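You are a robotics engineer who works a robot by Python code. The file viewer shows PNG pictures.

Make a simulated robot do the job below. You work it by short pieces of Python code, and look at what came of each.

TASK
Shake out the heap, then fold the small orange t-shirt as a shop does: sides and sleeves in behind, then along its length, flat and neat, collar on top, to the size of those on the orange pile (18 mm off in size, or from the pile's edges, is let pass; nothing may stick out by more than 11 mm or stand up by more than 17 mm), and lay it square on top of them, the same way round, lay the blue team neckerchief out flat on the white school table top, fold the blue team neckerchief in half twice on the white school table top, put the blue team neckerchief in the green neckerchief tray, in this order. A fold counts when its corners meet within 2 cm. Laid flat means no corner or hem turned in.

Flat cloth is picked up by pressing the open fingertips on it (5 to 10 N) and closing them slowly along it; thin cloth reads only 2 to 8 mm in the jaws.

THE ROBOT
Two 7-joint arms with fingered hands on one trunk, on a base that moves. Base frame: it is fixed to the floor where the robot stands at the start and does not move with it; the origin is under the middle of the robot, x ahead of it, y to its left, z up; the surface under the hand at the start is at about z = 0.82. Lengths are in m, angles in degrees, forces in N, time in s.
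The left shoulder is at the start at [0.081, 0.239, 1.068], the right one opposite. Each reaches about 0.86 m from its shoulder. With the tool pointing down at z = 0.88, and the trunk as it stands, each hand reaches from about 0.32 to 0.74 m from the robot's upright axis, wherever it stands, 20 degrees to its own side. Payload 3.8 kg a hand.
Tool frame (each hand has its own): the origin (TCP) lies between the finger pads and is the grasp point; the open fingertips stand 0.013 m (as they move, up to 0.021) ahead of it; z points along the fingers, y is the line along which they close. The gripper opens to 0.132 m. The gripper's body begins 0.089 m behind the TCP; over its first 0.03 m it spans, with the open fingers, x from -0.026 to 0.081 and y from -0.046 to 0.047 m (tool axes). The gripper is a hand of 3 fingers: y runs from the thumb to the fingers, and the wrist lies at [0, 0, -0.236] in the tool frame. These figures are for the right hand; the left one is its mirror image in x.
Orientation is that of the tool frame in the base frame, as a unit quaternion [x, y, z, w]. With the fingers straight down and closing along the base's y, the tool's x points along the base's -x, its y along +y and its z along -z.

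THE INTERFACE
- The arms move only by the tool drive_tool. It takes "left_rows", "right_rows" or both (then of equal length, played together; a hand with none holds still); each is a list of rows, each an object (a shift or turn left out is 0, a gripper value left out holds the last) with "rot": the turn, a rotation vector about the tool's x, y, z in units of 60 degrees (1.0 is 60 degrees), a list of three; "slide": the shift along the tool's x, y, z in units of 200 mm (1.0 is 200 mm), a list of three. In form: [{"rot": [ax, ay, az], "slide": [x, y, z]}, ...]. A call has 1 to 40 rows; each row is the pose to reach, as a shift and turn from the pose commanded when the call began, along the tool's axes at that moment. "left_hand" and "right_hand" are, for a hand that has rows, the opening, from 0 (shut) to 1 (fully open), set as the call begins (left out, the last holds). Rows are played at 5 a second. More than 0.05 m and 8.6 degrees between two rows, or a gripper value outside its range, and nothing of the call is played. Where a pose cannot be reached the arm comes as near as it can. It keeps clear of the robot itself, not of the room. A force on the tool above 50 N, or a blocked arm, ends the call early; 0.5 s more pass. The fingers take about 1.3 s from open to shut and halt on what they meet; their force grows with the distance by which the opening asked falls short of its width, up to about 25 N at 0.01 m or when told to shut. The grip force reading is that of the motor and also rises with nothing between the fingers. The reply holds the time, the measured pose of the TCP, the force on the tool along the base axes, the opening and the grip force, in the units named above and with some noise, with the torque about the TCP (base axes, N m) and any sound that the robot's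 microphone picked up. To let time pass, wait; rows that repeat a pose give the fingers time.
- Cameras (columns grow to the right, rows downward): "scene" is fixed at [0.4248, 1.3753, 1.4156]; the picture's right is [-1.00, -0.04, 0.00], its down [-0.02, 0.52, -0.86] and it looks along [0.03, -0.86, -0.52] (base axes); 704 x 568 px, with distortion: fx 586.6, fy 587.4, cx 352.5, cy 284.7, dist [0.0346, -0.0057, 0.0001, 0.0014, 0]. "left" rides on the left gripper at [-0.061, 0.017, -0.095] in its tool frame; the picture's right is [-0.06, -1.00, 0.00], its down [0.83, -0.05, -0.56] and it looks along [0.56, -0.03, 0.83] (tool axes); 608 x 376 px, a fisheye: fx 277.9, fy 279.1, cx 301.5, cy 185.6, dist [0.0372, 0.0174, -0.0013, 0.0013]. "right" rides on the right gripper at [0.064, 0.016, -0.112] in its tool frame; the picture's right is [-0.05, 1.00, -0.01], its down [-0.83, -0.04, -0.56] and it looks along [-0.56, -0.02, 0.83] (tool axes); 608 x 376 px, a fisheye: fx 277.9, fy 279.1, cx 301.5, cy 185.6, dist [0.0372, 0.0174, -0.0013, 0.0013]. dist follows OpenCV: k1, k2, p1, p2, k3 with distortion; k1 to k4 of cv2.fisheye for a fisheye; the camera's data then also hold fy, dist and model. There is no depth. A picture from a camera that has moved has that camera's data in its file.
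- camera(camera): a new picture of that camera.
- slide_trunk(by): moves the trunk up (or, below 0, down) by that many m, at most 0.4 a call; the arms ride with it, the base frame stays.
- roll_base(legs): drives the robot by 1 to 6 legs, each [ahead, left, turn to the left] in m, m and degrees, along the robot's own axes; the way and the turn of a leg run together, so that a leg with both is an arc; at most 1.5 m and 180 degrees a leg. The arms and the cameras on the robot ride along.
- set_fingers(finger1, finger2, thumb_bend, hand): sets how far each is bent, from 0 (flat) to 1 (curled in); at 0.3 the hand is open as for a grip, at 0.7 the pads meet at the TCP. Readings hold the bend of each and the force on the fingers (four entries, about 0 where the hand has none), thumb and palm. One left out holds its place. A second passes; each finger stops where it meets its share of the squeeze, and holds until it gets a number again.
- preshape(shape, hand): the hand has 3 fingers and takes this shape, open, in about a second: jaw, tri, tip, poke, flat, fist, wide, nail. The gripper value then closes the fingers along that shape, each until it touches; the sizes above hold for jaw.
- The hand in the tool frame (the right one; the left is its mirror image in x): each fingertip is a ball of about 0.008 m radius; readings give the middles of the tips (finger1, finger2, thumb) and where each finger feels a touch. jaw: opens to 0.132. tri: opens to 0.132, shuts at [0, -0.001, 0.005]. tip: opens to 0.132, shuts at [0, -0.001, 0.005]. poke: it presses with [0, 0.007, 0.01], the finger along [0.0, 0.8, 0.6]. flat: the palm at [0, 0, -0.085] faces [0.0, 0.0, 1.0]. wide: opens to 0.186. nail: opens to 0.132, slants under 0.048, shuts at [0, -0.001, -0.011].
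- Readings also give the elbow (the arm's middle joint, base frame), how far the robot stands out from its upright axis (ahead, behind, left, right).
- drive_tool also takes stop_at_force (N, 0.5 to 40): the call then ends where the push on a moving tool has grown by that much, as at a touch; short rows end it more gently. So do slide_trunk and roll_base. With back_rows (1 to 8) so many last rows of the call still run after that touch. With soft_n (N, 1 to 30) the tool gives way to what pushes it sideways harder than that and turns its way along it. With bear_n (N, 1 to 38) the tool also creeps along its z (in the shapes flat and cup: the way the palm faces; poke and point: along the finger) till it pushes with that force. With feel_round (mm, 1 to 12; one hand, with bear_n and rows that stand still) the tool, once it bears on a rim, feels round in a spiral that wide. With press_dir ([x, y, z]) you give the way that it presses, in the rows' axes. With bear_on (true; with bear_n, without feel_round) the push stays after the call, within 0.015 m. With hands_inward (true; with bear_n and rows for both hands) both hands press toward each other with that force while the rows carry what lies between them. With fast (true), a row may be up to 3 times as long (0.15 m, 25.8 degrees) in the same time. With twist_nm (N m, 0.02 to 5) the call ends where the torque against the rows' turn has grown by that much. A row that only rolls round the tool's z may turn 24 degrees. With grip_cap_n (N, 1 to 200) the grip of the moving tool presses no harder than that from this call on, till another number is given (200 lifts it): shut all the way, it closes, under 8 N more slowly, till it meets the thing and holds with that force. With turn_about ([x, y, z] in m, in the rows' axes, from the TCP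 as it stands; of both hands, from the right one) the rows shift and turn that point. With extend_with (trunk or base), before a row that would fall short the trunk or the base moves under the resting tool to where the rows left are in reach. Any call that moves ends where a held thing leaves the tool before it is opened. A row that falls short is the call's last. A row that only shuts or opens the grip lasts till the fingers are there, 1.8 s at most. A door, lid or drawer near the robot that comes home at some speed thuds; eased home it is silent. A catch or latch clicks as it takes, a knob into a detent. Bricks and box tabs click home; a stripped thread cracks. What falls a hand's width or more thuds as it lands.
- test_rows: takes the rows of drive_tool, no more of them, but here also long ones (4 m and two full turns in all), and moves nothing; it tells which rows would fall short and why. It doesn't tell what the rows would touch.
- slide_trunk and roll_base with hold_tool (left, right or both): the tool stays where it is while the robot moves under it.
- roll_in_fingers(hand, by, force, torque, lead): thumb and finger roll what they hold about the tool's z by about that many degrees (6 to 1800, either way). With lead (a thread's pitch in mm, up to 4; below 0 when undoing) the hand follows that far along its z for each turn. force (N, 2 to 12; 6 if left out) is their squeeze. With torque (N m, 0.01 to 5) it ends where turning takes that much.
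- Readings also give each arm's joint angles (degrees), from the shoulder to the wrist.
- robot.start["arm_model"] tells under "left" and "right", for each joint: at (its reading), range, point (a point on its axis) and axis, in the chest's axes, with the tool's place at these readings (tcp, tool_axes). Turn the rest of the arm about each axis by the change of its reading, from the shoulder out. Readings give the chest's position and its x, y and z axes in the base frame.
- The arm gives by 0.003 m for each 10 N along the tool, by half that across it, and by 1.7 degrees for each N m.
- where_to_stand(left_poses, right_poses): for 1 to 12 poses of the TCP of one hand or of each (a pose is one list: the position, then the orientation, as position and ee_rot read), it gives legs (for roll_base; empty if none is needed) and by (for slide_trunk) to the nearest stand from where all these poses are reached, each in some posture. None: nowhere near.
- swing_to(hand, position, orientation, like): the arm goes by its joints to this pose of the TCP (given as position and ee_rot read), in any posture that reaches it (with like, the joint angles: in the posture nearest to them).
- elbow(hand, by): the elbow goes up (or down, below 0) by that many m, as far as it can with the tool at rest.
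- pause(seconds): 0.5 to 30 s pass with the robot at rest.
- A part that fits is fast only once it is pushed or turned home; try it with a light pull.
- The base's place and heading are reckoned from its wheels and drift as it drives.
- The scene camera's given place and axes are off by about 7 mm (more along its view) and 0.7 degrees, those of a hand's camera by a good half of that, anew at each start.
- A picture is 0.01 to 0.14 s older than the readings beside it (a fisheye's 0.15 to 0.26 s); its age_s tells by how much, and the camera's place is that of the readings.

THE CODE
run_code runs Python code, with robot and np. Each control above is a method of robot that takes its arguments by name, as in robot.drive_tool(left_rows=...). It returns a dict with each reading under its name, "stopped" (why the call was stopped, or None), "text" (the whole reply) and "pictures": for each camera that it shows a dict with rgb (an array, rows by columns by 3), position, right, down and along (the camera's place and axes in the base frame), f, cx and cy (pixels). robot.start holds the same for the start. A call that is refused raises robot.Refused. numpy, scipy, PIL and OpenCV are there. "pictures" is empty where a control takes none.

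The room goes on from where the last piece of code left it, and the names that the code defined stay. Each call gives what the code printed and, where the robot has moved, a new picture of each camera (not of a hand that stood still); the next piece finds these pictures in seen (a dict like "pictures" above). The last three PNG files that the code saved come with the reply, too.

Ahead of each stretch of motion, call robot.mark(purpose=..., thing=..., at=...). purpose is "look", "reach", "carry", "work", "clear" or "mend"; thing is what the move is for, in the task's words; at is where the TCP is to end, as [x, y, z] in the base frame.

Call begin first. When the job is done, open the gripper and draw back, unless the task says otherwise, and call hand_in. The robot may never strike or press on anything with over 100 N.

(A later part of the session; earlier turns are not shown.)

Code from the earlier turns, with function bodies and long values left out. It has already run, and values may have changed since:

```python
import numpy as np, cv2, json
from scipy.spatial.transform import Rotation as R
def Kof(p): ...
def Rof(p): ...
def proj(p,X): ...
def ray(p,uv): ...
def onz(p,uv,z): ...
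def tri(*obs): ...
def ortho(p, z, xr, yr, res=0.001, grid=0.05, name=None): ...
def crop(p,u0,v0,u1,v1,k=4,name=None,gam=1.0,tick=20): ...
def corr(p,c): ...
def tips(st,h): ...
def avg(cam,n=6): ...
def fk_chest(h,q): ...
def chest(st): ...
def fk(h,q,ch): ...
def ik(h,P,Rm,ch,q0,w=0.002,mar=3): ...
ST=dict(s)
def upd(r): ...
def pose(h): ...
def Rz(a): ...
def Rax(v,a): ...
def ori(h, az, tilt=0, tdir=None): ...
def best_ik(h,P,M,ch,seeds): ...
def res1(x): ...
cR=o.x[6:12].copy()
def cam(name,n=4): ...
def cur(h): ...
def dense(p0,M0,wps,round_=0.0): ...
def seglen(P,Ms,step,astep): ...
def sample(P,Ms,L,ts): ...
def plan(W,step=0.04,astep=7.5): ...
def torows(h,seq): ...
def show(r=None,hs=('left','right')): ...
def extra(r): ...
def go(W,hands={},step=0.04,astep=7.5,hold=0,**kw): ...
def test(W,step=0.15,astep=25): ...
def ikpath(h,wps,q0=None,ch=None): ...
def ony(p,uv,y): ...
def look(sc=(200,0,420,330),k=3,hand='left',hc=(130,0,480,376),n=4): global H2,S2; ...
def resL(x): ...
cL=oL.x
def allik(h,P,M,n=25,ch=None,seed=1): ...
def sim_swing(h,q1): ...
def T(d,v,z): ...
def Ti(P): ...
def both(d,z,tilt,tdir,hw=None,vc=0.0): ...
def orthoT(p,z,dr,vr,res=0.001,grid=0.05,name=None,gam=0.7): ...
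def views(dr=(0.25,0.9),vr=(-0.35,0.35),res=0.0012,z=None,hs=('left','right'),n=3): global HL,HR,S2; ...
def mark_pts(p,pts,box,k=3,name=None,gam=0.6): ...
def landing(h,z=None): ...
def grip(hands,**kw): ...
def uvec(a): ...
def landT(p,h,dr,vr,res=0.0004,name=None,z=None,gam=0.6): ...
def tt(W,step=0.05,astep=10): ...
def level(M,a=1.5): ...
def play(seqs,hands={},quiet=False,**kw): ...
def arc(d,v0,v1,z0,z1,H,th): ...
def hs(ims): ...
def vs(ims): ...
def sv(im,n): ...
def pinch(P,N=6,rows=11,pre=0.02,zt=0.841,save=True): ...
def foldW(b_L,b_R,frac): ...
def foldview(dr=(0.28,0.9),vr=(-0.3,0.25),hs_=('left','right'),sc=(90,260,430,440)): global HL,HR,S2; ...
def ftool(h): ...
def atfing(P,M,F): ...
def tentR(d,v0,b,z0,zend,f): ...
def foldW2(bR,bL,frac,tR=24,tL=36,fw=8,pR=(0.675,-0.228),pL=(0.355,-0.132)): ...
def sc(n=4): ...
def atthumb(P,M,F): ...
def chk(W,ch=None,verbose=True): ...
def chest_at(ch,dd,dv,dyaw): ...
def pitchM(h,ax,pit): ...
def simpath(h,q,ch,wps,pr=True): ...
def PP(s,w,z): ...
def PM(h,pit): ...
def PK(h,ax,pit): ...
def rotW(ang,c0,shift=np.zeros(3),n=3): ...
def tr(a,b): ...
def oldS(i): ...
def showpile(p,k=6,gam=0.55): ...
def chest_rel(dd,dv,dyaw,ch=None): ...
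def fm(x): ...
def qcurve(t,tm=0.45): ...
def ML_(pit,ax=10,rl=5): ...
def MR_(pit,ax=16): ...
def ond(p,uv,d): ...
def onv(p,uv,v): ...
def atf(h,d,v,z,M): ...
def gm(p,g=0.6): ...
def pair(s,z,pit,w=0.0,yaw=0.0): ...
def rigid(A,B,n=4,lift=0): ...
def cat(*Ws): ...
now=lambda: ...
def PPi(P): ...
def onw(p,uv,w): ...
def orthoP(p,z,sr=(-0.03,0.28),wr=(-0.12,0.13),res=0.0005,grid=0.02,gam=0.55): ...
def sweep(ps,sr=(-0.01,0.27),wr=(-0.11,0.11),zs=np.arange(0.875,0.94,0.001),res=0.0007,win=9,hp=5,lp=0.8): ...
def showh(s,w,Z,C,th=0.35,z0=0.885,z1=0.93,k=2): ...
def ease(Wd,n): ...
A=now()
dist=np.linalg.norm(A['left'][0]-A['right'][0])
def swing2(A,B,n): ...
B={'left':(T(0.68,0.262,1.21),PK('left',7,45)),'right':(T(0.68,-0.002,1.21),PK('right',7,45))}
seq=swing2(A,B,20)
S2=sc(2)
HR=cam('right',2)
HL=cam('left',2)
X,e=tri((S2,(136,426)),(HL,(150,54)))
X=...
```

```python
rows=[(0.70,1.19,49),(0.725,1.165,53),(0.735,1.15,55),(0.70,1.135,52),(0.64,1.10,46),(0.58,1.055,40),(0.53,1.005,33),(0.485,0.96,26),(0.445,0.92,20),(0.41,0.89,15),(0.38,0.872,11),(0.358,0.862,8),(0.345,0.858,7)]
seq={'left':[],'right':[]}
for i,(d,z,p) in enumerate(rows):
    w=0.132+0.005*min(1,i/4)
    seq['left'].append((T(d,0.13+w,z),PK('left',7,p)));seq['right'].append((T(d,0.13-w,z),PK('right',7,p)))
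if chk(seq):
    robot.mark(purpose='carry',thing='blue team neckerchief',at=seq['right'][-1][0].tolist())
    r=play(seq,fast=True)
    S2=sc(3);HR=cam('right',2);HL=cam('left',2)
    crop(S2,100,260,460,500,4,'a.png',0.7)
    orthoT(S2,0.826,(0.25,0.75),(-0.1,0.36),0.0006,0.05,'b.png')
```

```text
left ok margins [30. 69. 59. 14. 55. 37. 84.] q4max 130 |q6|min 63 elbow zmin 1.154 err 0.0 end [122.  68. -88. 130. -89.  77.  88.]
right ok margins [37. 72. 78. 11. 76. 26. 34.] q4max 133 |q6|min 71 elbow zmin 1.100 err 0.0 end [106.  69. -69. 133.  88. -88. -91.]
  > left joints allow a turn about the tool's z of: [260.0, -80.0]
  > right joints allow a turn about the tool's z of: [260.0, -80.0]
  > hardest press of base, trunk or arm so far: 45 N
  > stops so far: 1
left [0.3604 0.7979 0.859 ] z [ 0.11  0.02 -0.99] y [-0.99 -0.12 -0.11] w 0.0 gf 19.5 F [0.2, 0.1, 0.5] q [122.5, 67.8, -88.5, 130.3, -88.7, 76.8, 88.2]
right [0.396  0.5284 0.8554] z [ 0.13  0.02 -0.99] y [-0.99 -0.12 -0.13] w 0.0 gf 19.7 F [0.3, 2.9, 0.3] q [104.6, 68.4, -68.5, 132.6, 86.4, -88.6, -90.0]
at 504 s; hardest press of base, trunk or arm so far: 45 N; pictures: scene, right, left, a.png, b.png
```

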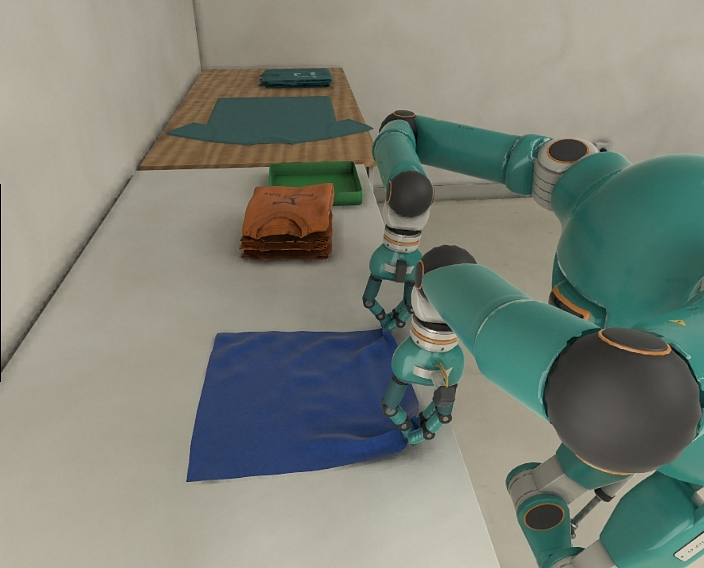

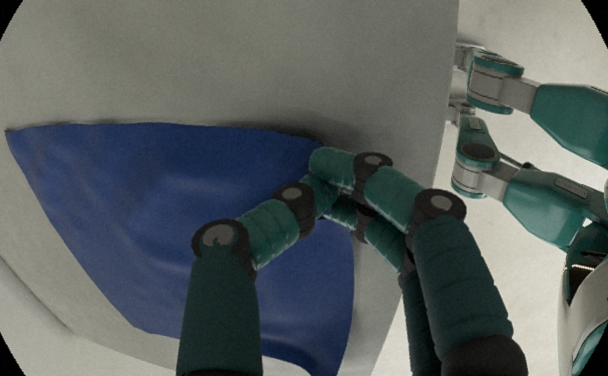

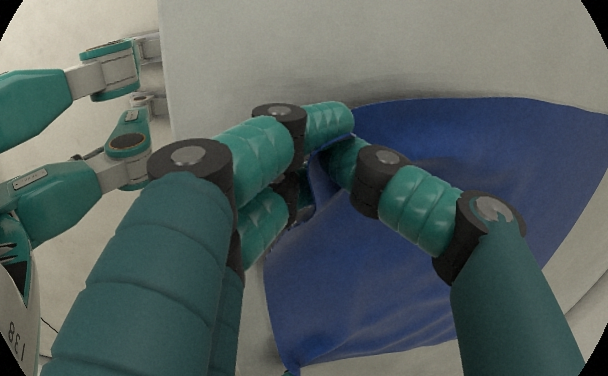

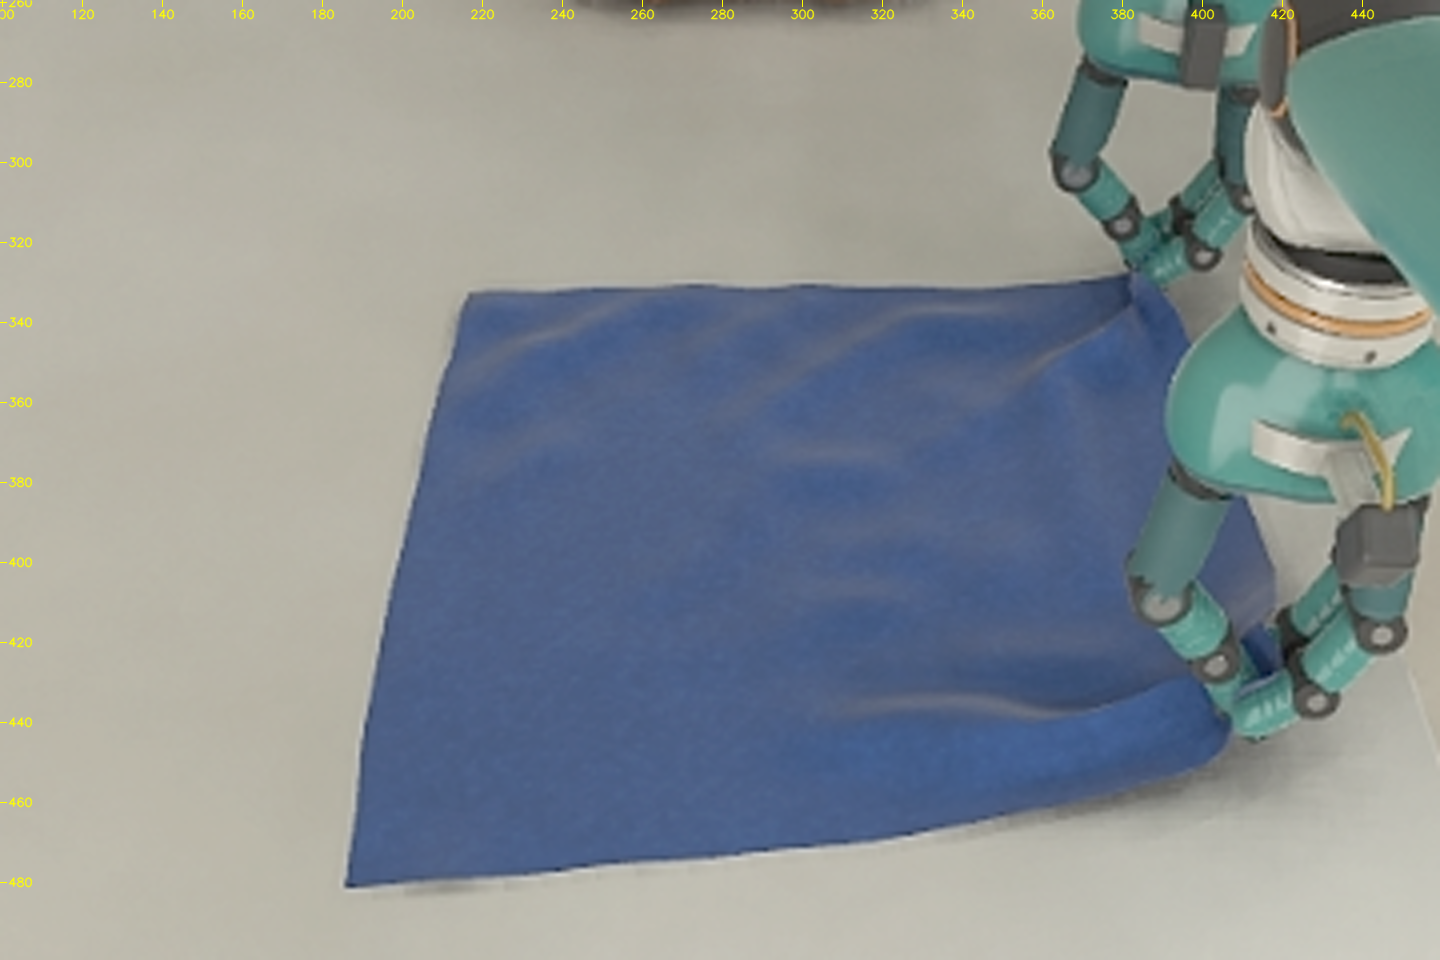

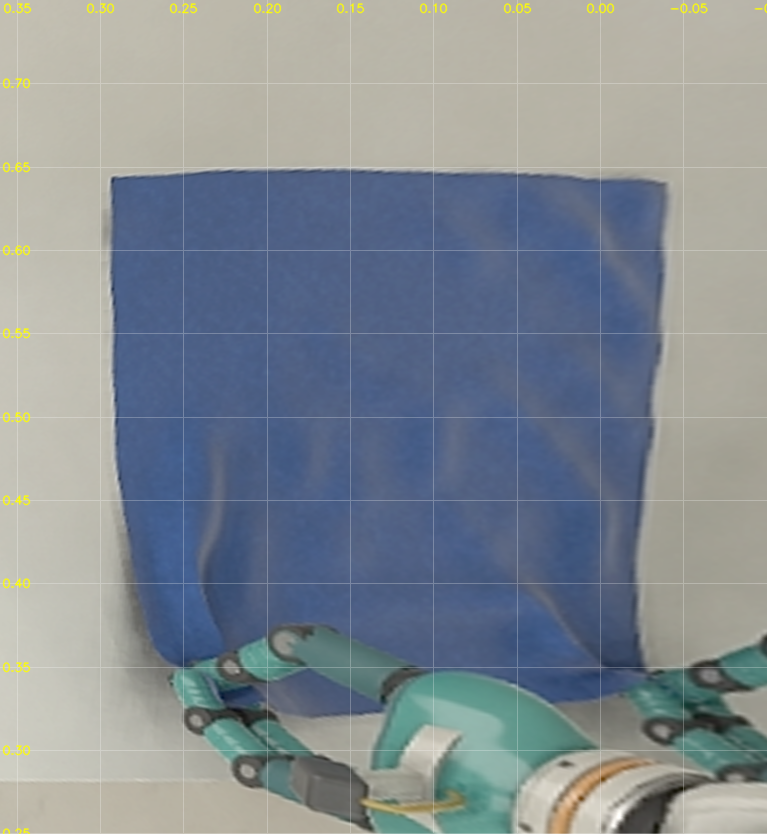

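```python
robot.mark(purpose='carry',thing='blue team neckerchief',at=T(0.337,-0.013,0.849).tolist())
W={'left':[(T(0.338,0.280,0.850),PK('left',7,6))],'right':[(T(0.338,-0.013,0.850),PK('right',7,6))]}
r=go(W,step=0.008,quiet=True)
robot.mark(purpose='clear',thing='blue team neckerchief',at=T(0.36,-0.03,0.93).tolist())
seq={'left':[(T(0.338,0.280,0.850),PK('left',7,6))]*2+[(T(0.334,0.283,0.856),PK('left',7,5)),(T(0.332,0.288,0.868),PK('left',7,4)),(T(0.333,0.292,0.89),PK('left',7,3)),(T(0.345,0.295,0.915),PK('left',9,3)),(T(0.37,0.295,0.93),PK('left',12,3))],
     'right':[(T(0.338,-0.013,0.850),PK('right',7,6))]*2+[(T(0.334,-0.016,0.856),PK('right',7,5)),(T(0.332,-0.021,0.868),PK('right',7,4)),(T(0.333,-0.025,0.89),PK('right',7,3)),(T(0.345,-0.03,0.915),PK('right',5,3)),(T(0.37,-0.03,0.93),PK('right',2,3))]}
print(tt(seq))
r=play(seq,{'left':0.06,'right':0.06},grip_cap_n=200)
print(r['stopped'])
S2=sc(3);HR=cam('right',2);HL=cam('left',2)
crop(S2,130,260,490,500,4,'a.png',0.7)
orthoT(S2,0.826,(0.25,0.70),(-0.1,0.36),0.0006,0.05,'b.png')
```

```text
> left joints allow a turn about the tool's z of: [250.0, -80.0]
  > right joints allow a turn about the tool's z of: [260.0, -80.0]
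  > hardest press of base, trunk or arm so far: 45 N
  > stops so far: 1
['every row is in reach']
  > left joints allow a turn about the tool's z of: [250.0, -90.0]
  > right joints allow a turn about the tool's z of: [270.0, -70.0]
  > hardest press of base, trunk or arm so far: 45 N
  > stops so far: 1
left [0.3834 0.8301 0.9307] z [ 0.05  0.01 -1.  ] y [-0.98 -0.2  -0.05] w 0.0598 gf 0.0 F [-0.1, 0.5, -0.2] q [127.7, 73.1, -83.9, 120.8, -74.9, 84.5, 77.7]
right [0.4236 0.5072 0.9303] z [ 0.05 -0.   -1.  ] y [-1.   -0.03 -0.05] w 0.0603 gf 0.0 F [0.0, 3.0, 0.4] q [112.1, 72.7, -64.4, 122.6, 101.2, -94.9, -96.8]
None
at 506 s; hardest press of base, trunk or arm so far: 45 N; pictures: scene, right, left, a.png, b.png
```

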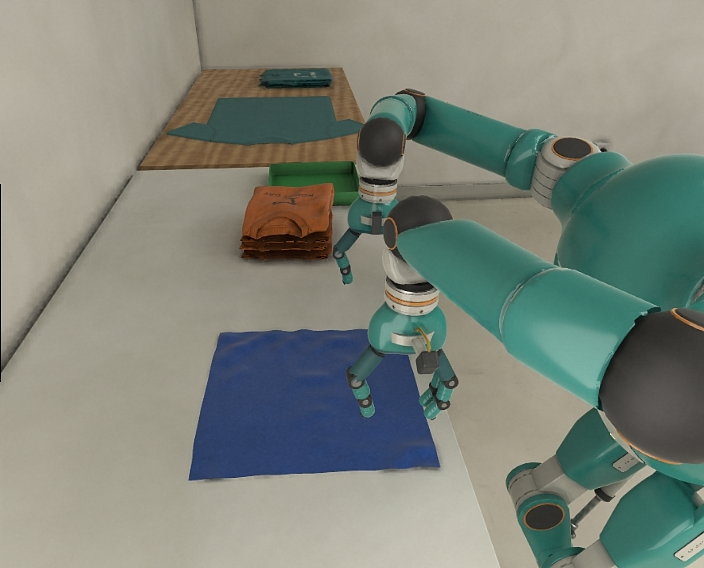

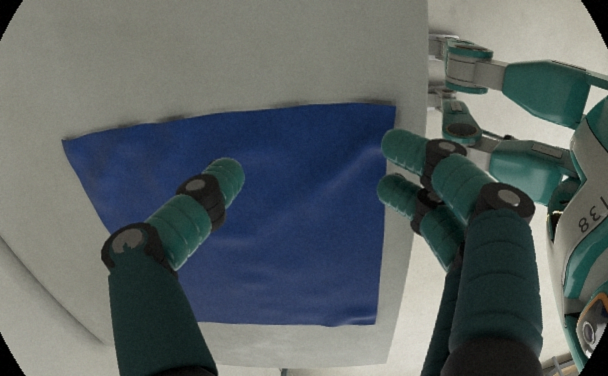

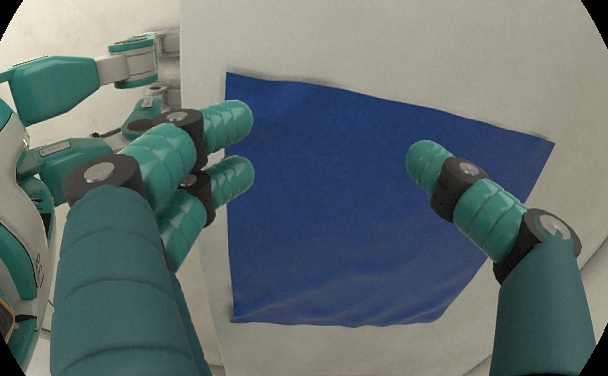

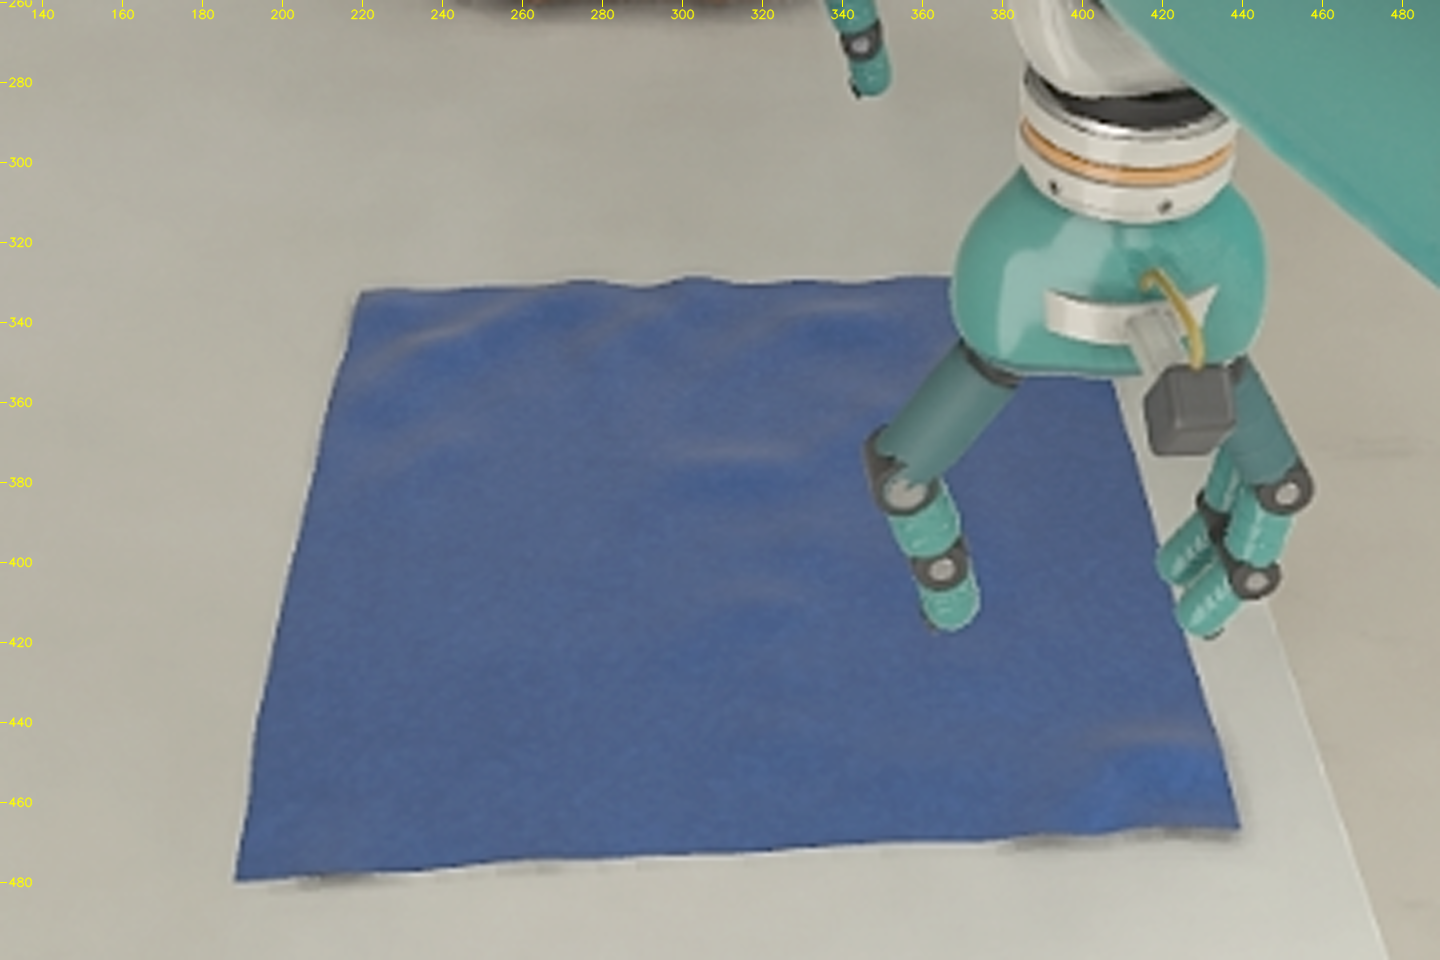

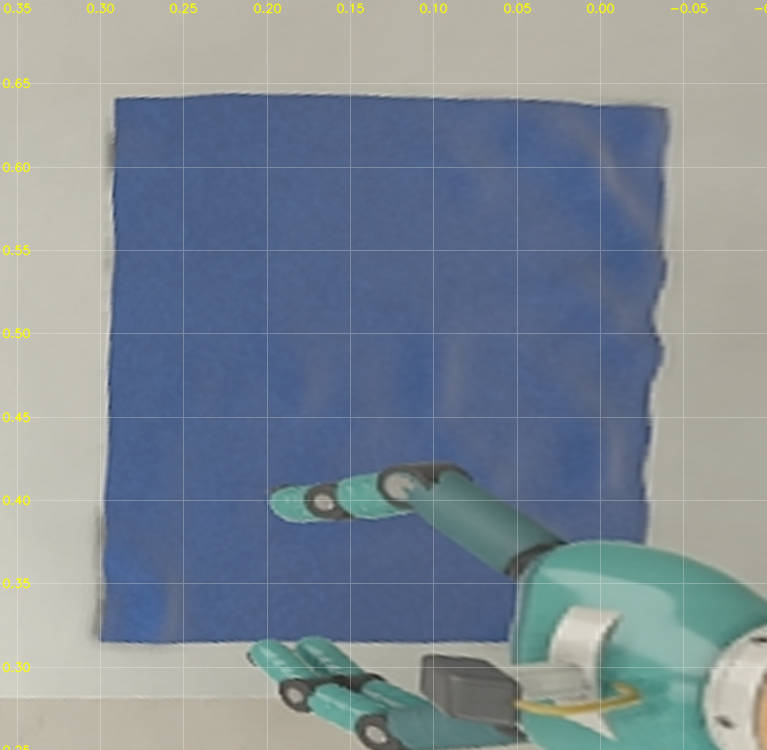

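```python
upd(robot.pause(seconds=1))
HR=cam('right',3);HL=cam('left',3)
a=orthoT(HL,0.825,(0.26,0.68),(-0.07,0.33),0.0005,0.02);b=orthoT(HR,0.825,(0.26,0.68),(-0.07,0.33),0.0005,0.02)
sv(hs([a,b]),'a.png')
def blue(p):
    im=p['rgb'].astype(int);return ((im[...,2]-im[...,0]>22)&(im[...,2]-im[...,1]>14)).astype(np.uint8)
for nm,p,uvs in (('L',HL,[(226,72),(555,144),(232,322),(437,319)]),('R',HR,[(396,105),(62,140),(375,324)]),('S',S2,[(188,480),(440,467),(220,332)])):
    print(nm,[Ti(np.ravel(onz(p,uv,0.825)))[:2].round(3) for uv in uvs])
```

```text
L [array([0.31 , 0.302]), array([0.634, 0.291]), array([ 0.305, -0.028]), array([ 0.63 , -0.027])]
R [array([ 0.302, -0.023]), array([ 0.633, -0.04 ]), array([0.308, 0.307])]
S [array([0.642, 0.29 ]), array([0.315, 0.3  ]), array([ 0.635, -0.043])]
at 507 s; hardest press of base, trunk or arm so far: 45 N; pictures: scene, a.png
```

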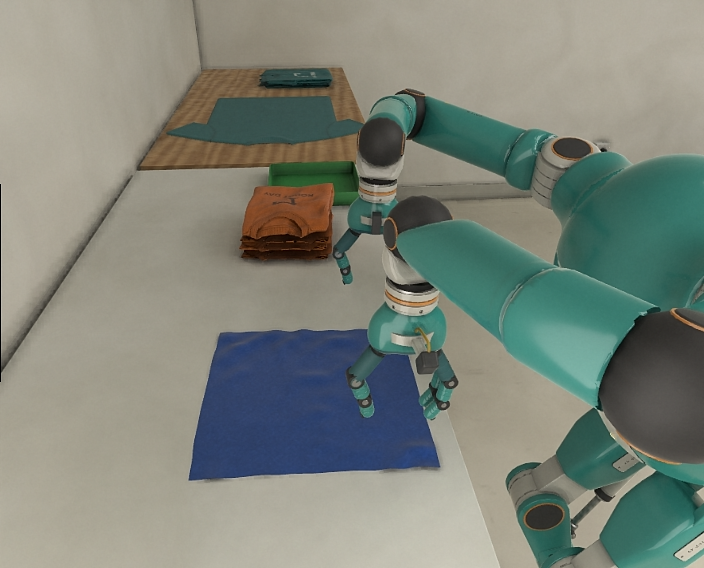

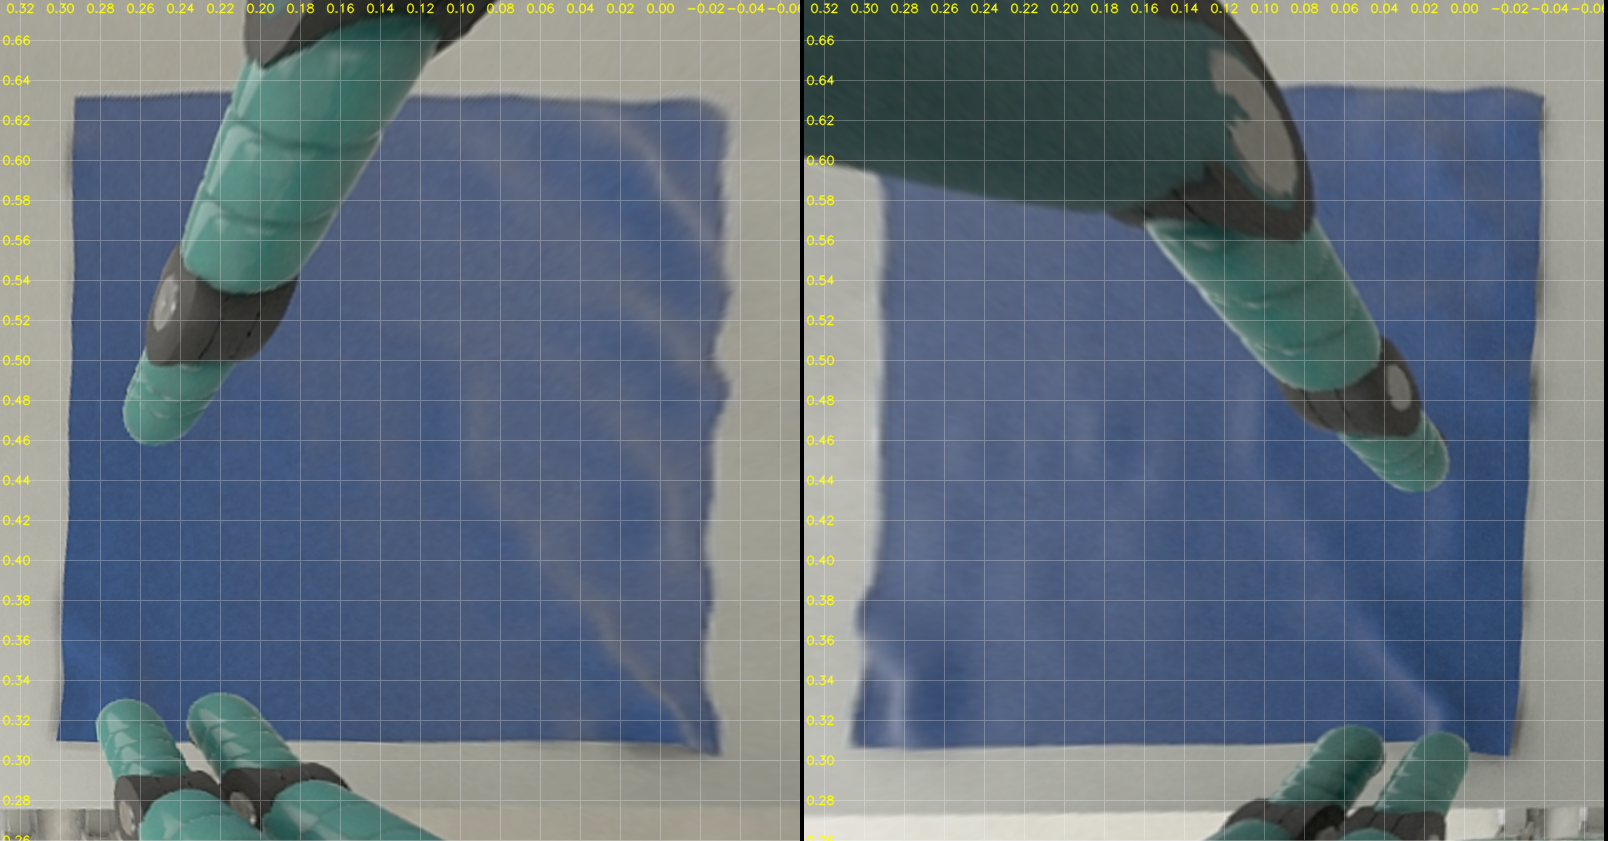

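```python
def PT(h,th,pit=0,tdir=None):
    # thumb toward T-azimuth th; fingers lean by pit toward T-azimuth tdir
    return ori(h,th+7+(90 if h=='right' else 270),pit,7+(th if tdir is None else tdir))
def path(h,pts): return [(T(d,v,z),PT(h,th,*rest)) for d,v,z,th,*rest in pts]
print('A fold1')
W={'left':path('left',[(0.609,0.269,0.87,45),(0.609,0.269,0.84,45),(0.47,0.27,0.97,0),(0.33,0.275,0.86,-45)]),'right':path('right',[(0.608,-0.016,0.87,-45),(0.608,-0.016,0.84,-45),(0.47,-0.005,0.97,0),(0.325,0,0.86,45)])}
chk(W)
print('A fold2')
W={'left':path('left',[(0.45,0.2,0.9,-30),(0.447,-0.005,0.87,-45),(0.447,-0.005,0.84,-45),(0.447,0.135,0.97,-90),(0.447,0.275,0.86,-135)]),'right':path('right',[(0.33,-0.05,0.9,-60),(0.328,0,0.87,-135),(0.328,0,0.84,-135),(0.33,0.135,0.97,-90),(0.333,0.278,0.86,-45)])}
chk(W)
print('C fold2')
W={'left':path('left',[(0.609,0.269,0.87,45),(0.609,0.269,0.84,45),(0.47,0.27,0.97,0),(0.33,0.275,0.86,-45)]),'right':path('right',[(0.608,0.15,0.87,-45),(0.608,0.15,0.84,-45),(0.47,0.155,0.97,0),(0.325,0.16,0.86,45)])}
chk(W)
print('C fold2 centred')
W={'left':path('left',[(0.609,0.19,0.87,45),(0.609,0.19,0.84,45),(0.47,0.19,0.97,0),(0.33,0.19,0.86,-45)]),'right':path('right',[(0.608,0.07,0.87,-45),(0.608,0.07,0.84,-45),(0.47,0.07,0.97,0),(0.325,0.07,0.86,45)])}
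chk(W)
```

```text
A fold1
left ok margins [42. 59. 58. 16. 81. 23. 91.] q4max 128 |q6|min 80 elbow zmin 1.104 err 0.0 end [118.  69. -83. 128. -83.  80.  38.]
right ok margins [53. 64. 73. 14. 63. 14. 36.] q4max 130 |q6|min 91 elbow zmin 1.082 err 0.0 end [ 104.   67.  -66.  130.   94.  -91. -136.]
A fold2
left ok margins [ 41.  37.  62.  27.  80.  21. 100.] q4max 117 |q6|min 84 elbow zmin 1.113 err 0.0 end [113.  60. -78. 101. -84.  86. -70.]
right ok margins [45. 41. 72. 13. 57. 19. 85.] q4max 131 |q6|min 85 elbow zmin 1.098 err 0.0 end [122.  18. -75.  88.  93. -89. -38.]
C fold2
left ok margins [42. 59. 58. 16. 81. 23. 91.] q4max 128 |q6|min 80 elbow zmin 1.110 err 0.0 end [118.  69. -83. 128. -83.  80.  38.]
right BAD margins [45. 32. 71.  9. 65. 15. 48.] q4max 115 |q6|min 90 elbow zmin 1.085 err 4.3 end [ 114.   37.  -72.  112.   92.  -92. -124.]
['right hand would fall short: row 7 (row 7: the arm is stretched; short by 0.027 m and 0.0 degrees; another posture of the arm reaches the last pose; with extend_with the robot looks for a place from which the rows are in reach)']
C fold2 centred
left ok margins [40. 44. 58. 23. 81. 23. 87.] q4max 121 |q6|min 81 elbow zmin 1.100 err 0.0 end [121.  53. -83. 121. -83.  81.  47.]
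right ok margins [50. 51. 73. 20. 64. 14. 43.] q4max 124 |q6|min 91 elbow zmin 1.083 err 0.0 end [ 108.   53.  -68.  124.   93.  -92. -129.]
at 507 s; hardest press of base, trunk or arm so far: 45 N; pictures: scene
```

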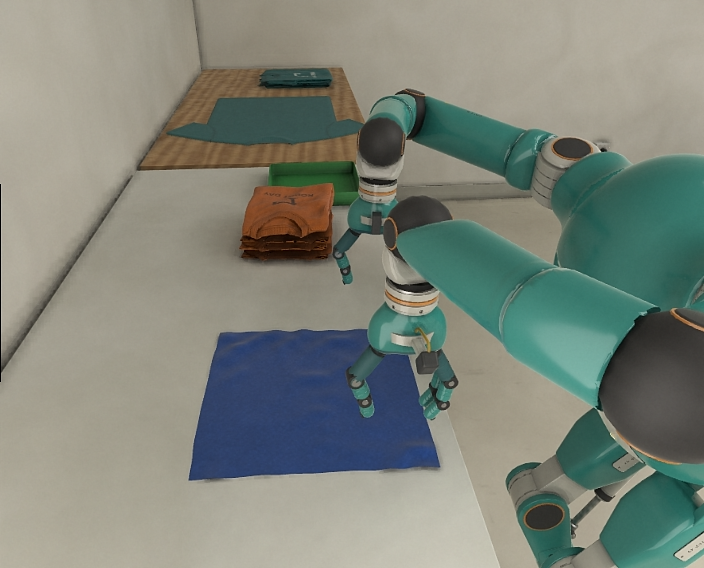

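```python
def segd(a,b,c,d):
    s=np.linspace(0,1,25)[:,None];A_=a+(b-a)*s;B_=c+(d-c)*s
    return np.linalg.norm(A_[:,None]-B_[None],axis=2).min()
def clear(W,ch=None):
    q=plan(W,0.04,10);c=ch or chest(ST);Q={h:np.array(ST[h+'_joint angles'],float) for h in q};out=[]
    for i in range(len(q['left'])):
        S={}
        for h in q:
            p,M=q[h][i];Q[h],e,a=ik(h,np.array(p),M,c,Q[h]);J=fk(h,Q[h],c)[2]
            wr=p-0.236*M[:,2];S[h]=dict(up=(J[1],J[3]),fo=(J[3],wr),ha=(wr,p-0.09*M[:,2]))
        m=min((segd(*S['left'][a],*S['right'][b]),a,b) for a in S['left'] for b in S['right'] if not(a==b=='ha'))
        out.append((i,Ti(q['left'][i][0])[:2].round(2).tolist(),round(m[0],3),m[1],m[2],round(segd(*S['left']['ha'],*S['right']['ha']),3)))
    return out
W={'left':path('left',[(0.45,0.2,0.9,-30),(0.447,-0.005,0.87,-45),(0.447,-0.005,0.84,-45),(0.447,0.135,0.97,-90),(0.447,0.275,0.86,-135)]),'right':path('right',[(0.33,-0.05,0.9,-60),(0.328,0,0.87,-135),(0.328,0,0.84,-135),(0.33,0.135,0.97,-90),(0.333,0.278,0.86,-45)])}
for o in clear(W)[10:]: print(o)
```

```text
(10, [0.45, 0.06], np.float64(0.143), 'fo', 'fo', np.float64(0.143))
(11, [0.45, 0.04], np.float64(0.128), 'fo', 'fo', np.float64(0.128))
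(12, [0.45, 0.01], np.float64(0.114), 'fo', 'fo', np.float64(0.12))
(13, [0.45, -0.01], np.float64(0.107), 'fo', 'fo', np.float64(0.119))
(14, [0.45, 0.01], np.float64(0.108), 'fo', 'fo', np.float64(0.119))
(15, [0.45, 0.04], np.float64(0.108), 'fo', 'fo', np.float64(0.118))
(16, [0.45, 0.07], np.float64(0.108), 'fo', 'fo', np.float64(0.118))
(17, [0.45, 0.1], np.float64(0.108), 'fo', 'fo', np.float64(0.118))
(18, [0.45, 0.13], np.float64(0.107), 'fo', 'ha', np.float64(0.117))
(19, [0.45, 0.16], np.float64(0.106), 'fo', 'ha', np.float64(0.117))
(20, [0.45, 0.19], np.float64(0.105), 'fo', 'fo', np.float64(0.116))
(21, [0.45, 0.22], np.float64(0.102), 'fo', 'fo', np.float64(0.115))
(22, [0.45, 0.25], np.float64(0.1), 'fo', 'fo', np.float64(0.115))
(23, [0.45, 0.28], np.float64(0.096), 'fo', 'fo', np.float64(0.114))
at 507 s; hardest press of base, trunk or arm so far: 45 N; pictures: none, as the robot has not moved
```

```python
S2=sc(3)
a=crop(S2,320,150,480,430,4,None,0.7)
for h in ('left','right'):
    p,M=pose(h)
    for s in (1,-1):
        X=p+M@np.array([s*0.062,0.016,-0.105]);uv=np.ravel(proj(S2,X));print(h,s,uv.round())
        cv2.circle(a,(int((uv[0]-320+.5)*4),int((uv[1]-150+.5)*4)),6,(255,0,0) if s>0 else (255,0,255),2)
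sv(a,'a.png')
```

```text
left 1 [409. 306.]
left -1 [439. 368.]
right 1 [382. 206.]
right -1 [386. 238.]
at 507 s; hardest press of base, trunk or arm so far: 45 N; pictures: a.png
```

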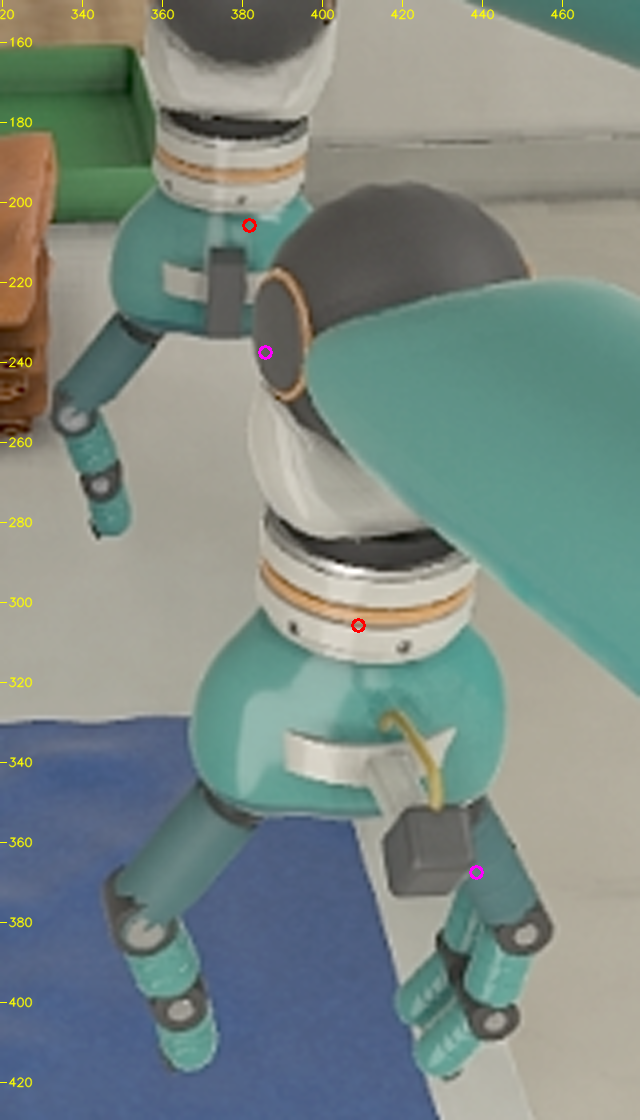

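```python
C={'NL':np.array([0.310,0.301]),'FL':np.array([0.632,0.292]),'NR':np.array([0.303,-0.023]),'FR':np.array([0.631,-0.039])}
def uu(a): return np.array([np.cos(np.radians(a)),np.sin(np.radians(a))])
gL=C['FL']-0.036*uu(46);gR=C['FR']-0.036*uu(-46)
ML_=level(PT('left',46));MR_=level(PT('right',-46))
W={'left':[(T(0.5,0.28,0.92),PT('left',28)),(T(*gL,0.868),ML_)],'right':[(T(0.5,-0.02,0.92),PT('right',-28)),(T(*gR,0.868),MR_)]}
if chk(W):
    robot.mark(purpose='reach',thing='blue team neckerchief',at=T(*gR,0.838).tolist())
    r=go(W,{'left':0.032,'right':0.032})
    HR=cam('right',3);HL=cam('left',3)
    sv(hs([landT(HL,'left',(0.54,0.68),(0.2,0.34),0.00018,z=0.825),landT(HR,'right',(0.54,0.68),(-0.08,0.06),0.00018,z=0.825)]),'a.png')
    for h in ('left','right'): print([Ti(t).round(4) for t in tips(ST,h)])
```

```text
left ok margins [43. 58. 58. 32. 89. 28. 91.] q4max 112 |q6|min 85 elbow zmin 1.112 err 0.0 end [121.  35. -89.  41. -74.  87.  75.]
right ok margins [56. 64. 74. 30. 64. 19. 72.] q4max 114 |q6|min 93 elbow zmin 1.091 err 0.0 end [ 114.   41.  -73.   49.   93.  -93. -100.]
  > left joints allow a turn about the tool's z of: [240.0, -100.0]
  > right joints allow a turn about the tool's z of: [270.0, -70.0]
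  > hardest press of base, trunk or arm so far: 45 N
  > stops so far: 1
left [0.6235 0.8309 0.8679] z [-0.02 -0.02 -1.  ] y [-0.6  -0.8   0.03] w 0.0317 gf 0.0 F [-0.2, -0.2, 0.0] q [120.9, 34.6, -89.6, 39.2, -73.5, 87.8, 74.9]
right [0.6562 0.5536 0.868 ] z [-0.02  0.02 -1.  ] y [-0.78  0.63  0.03] w 0.0325 gf 0.0 F [1.4, 0.6, -0.2] q [113.6, 41.0, -72.2, 48.6, 91.6, -93.1, -100.0]
[array([0.5831, 0.2579, 0.8636]), array([0.5994, 0.2405, 0.8645]), array([0.6243, 0.2851, 0.8639])]
[array([ 0.5823, -0.0048,  0.864 ]), array([0.5979, 0.0133, 0.8631]), array([ 0.6236, -0.0312,  0.8634])]
at 509 s; hardest press of base, trunk or arm so far: 45 N; pictures: scene, right, left, a.png
```

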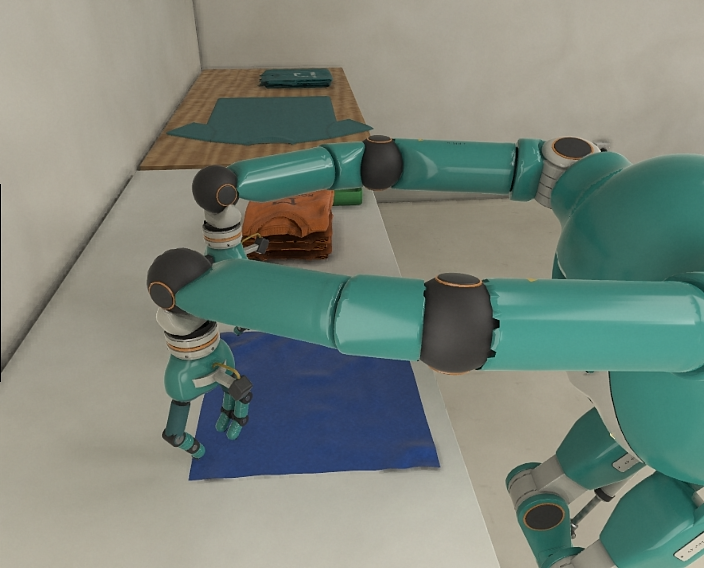

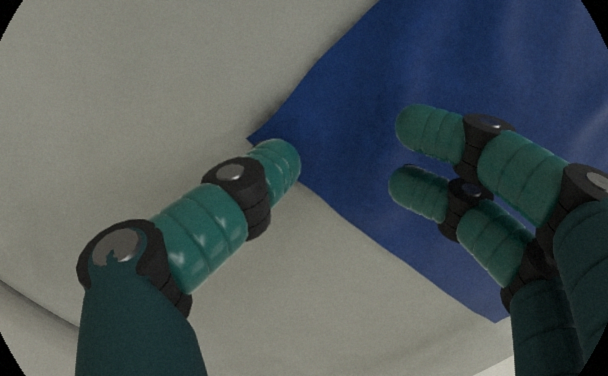

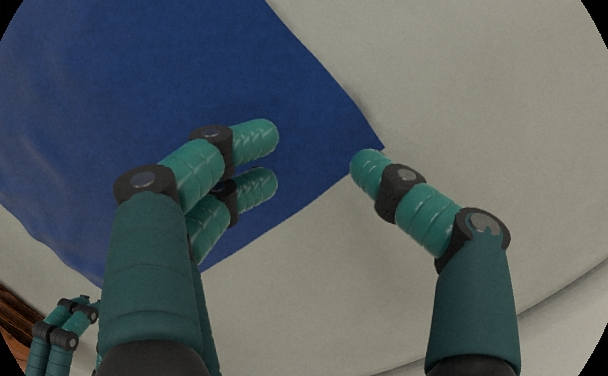

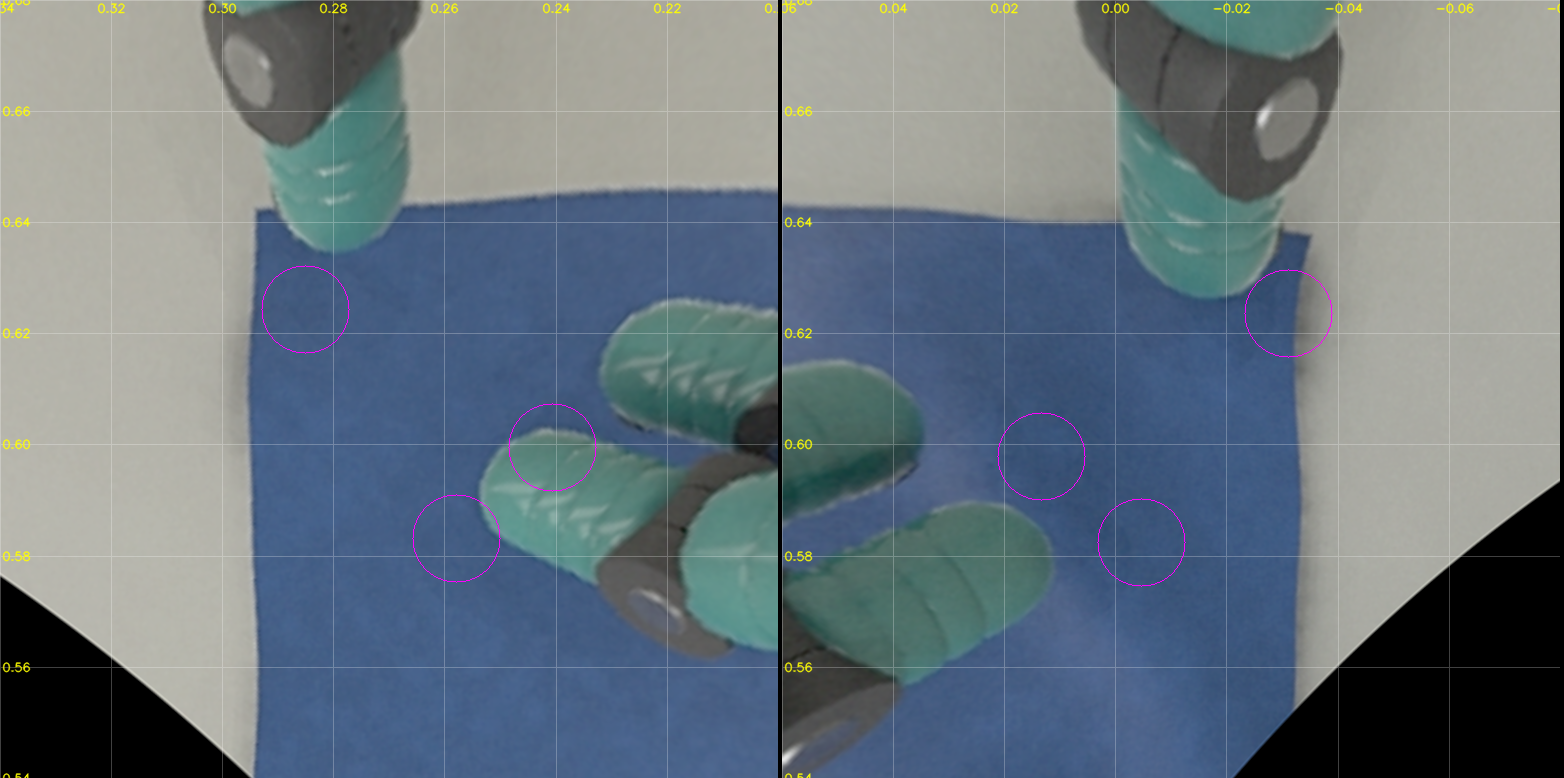

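```python
ims=[]
for h,p,(u0,v0) in (('left',HL,(220,100)),('right',HR,(240,90))):
    a=crop(p,u0,v0,u0+200,v0+130,4,None,0.5)
    for t in tips(ST,h):
        uv=np.ravel(proj(p,t));rr=278*0.008/np.linalg.norm(t-p['position'])
        cv2.circle(a,(int((uv[0]-u0+.5)*4),int((uv[1]-v0+.5)*4)),int(rr*4),(255,0,255),1)
    ims.append(a)
sv(hs(ims),'a.png')
```

```text
at 509 s; hardest press of base, trunk or arm so far: 45 N; pictures: a.png
```

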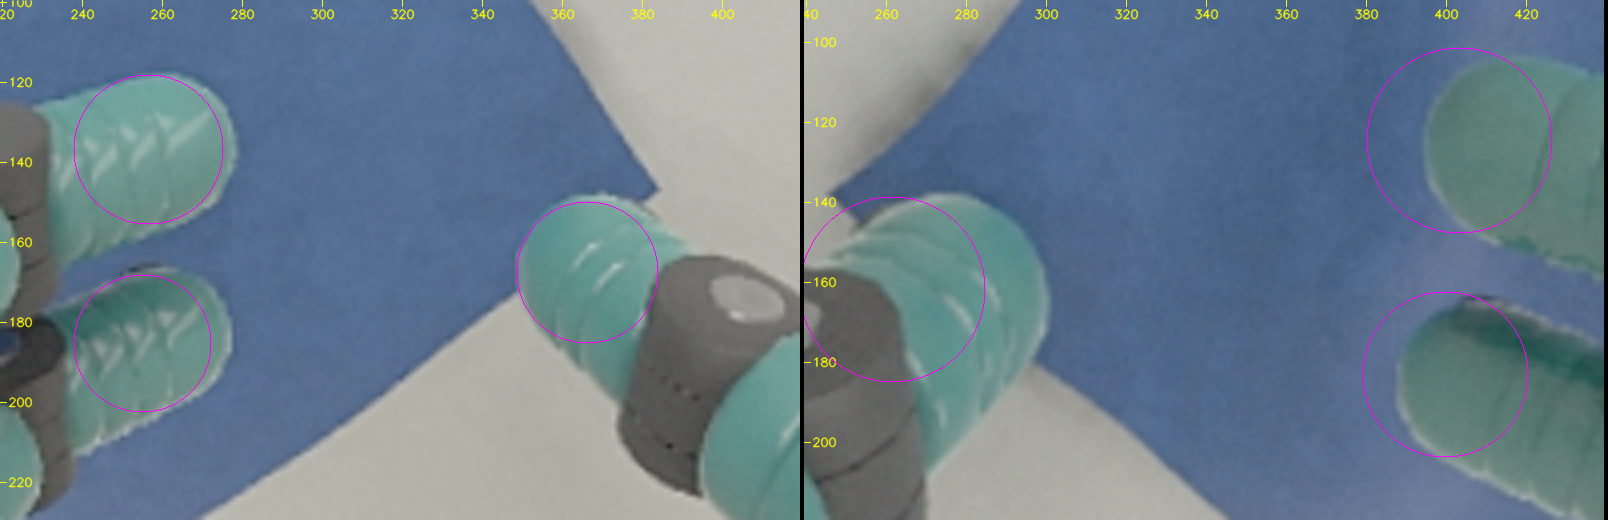

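```python
print(cR,cL)
for h in ('left','right'):
    raw=robot.camera(camera=h)['pictures'][h];p,M=pose(h)
    print(h,(M.T@(np.array(raw['position'])-p)).round(4),(M.T@np.array(raw['along'])).round(3),(M.T@np.array(raw['right'])).round(3),raw['f'],raw['cx'],raw['cy'])
    c=cam(h,1);print('  corr',(M.T@(np.array(c['position'])-p)).round(4),(M.T@np.array(c['along'])).round(3))
    print([np.round(proj(c,t)) for t in tips(ST,h)],[np.round(proj(raw,t)) for t in tips(ST,h)])
```

```text
[ 0.0002  0.0002 -0.0009  0.0004 -0.0008 -0.0015] [-0.0002  0.0091  0.0006 -0.0034  0.0018 -0.0008]
left [-0.0608  0.0035 -0.0997] [ 0.555 -0.038  0.831] [-0.058 -0.998 -0.007] 277.9 301.5 185.6
  corr [-0.0596  0.0068 -0.1013] [ 0.556 -0.029  0.831]
[array([[257., 137.]]), array([[255., 185.]]), array([[366., 168.]])] [array([[246., 141.]]), array([[245., 189.]]), array([[357., 172.]])]
right [ 0.0441 -0.0097 -0.0774] [-0.559 -0.032  0.828] [-0.053  0.999  0.003] 277.9 301.5 185.6
  corr [ 0.0456 -0.0093 -0.0781] [-0.56  -0.032  0.828]
[array([[403., 125.]]), array([[400., 183.]]), array([[262., 162.]])] [array([[406., 121.]]), array([[402., 181.]]), array([[262., 159.]])]
at 509 s; hardest press of base, trunk or arm so far: 45 N; pictures: none, as the robot has not moved
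```

```python
gL=gL+[0.009,0];gR=gR+[0.010,0]
W={'left':[(T(*gL,0.853),ML_),(T(*gL,0.841),ML_)],'right':[(T(*gR,0.853),MR_),(T(*gR,0.841),MR_)]}
print(tt(W))
robot.mark(purpose='reach',thing='blue team neckerchief',at=T(*gR,0.837).tolist())
r=go(W,step=0.012,quiet=True)
r=play({h:[cur(h)]*5 for h in W},bear_n=6)
HR=cam('right',3);HL=cam('left',3)
sv(hs([crop(HL,220,80,440,230,4,None,0.5),crop(HR,220,80,440,230,4,None,0.5)]),'a.png')
for h in ('left','right'): print([Ti(t).round(4) for t in tips(ST,h)],ST[h+'_finger forces'])
```

```text
['every row is in reach']
  > left joints allow a turn about the tool's z of: [240.0, -100.0]
  > right joints allow a turn about the tool's z of: [270.0, -60.0]
  > hardest press of base, trunk or arm so far: 45 N
  > stops so far: 1
  > left joints allow a turn about the tool's z of: [240.0, -100.0]
  > right joints allow a turn about the tool's z of: [270.0, -60.0]
  > hardest press of base, trunk or arm so far: 45 N
  > stops so far: 1
left [0.6324 0.8315 0.8349] z [-0.   -0.02 -1.  ] y [-0.6  -0.8   0.02] w 0.0325 gf 0.0 F [-0.3, 0.1, 5.2] q [118.1, 31.8, -90.0, 35.3, -74.7, 84.5, 72.6]
right [0.6662 0.554  0.8389] z [-0.01  0.01 -1.  ] y [-0.78  0.63  0.02] w 0.0319 gf 0.1 F [1.1, -0.1, 5.9] q [111.6, 38.0, -72.3, 43.3, 89.9, -90.5, -103.0]
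[array([0.592 , 0.2575, 0.8301]), array([0.6082, 0.2401, 0.8313]), array([0.6334, 0.2845, 0.8313])] [0.0, 0.0, 0.0, 0.0, 0.0, 0.0]
[array([ 0.5917, -0.0037,  0.8337]), array([0.6079, 0.0124, 0.8338]), array([ 0.6336, -0.0321,  0.8345])] [0.0, 0.1, 0.0, 0.0, 5.7, 0.0]
at 512 s; hardest press of base, trunk or arm so far: 45 N; pictures: scene, right, left, a.png
```

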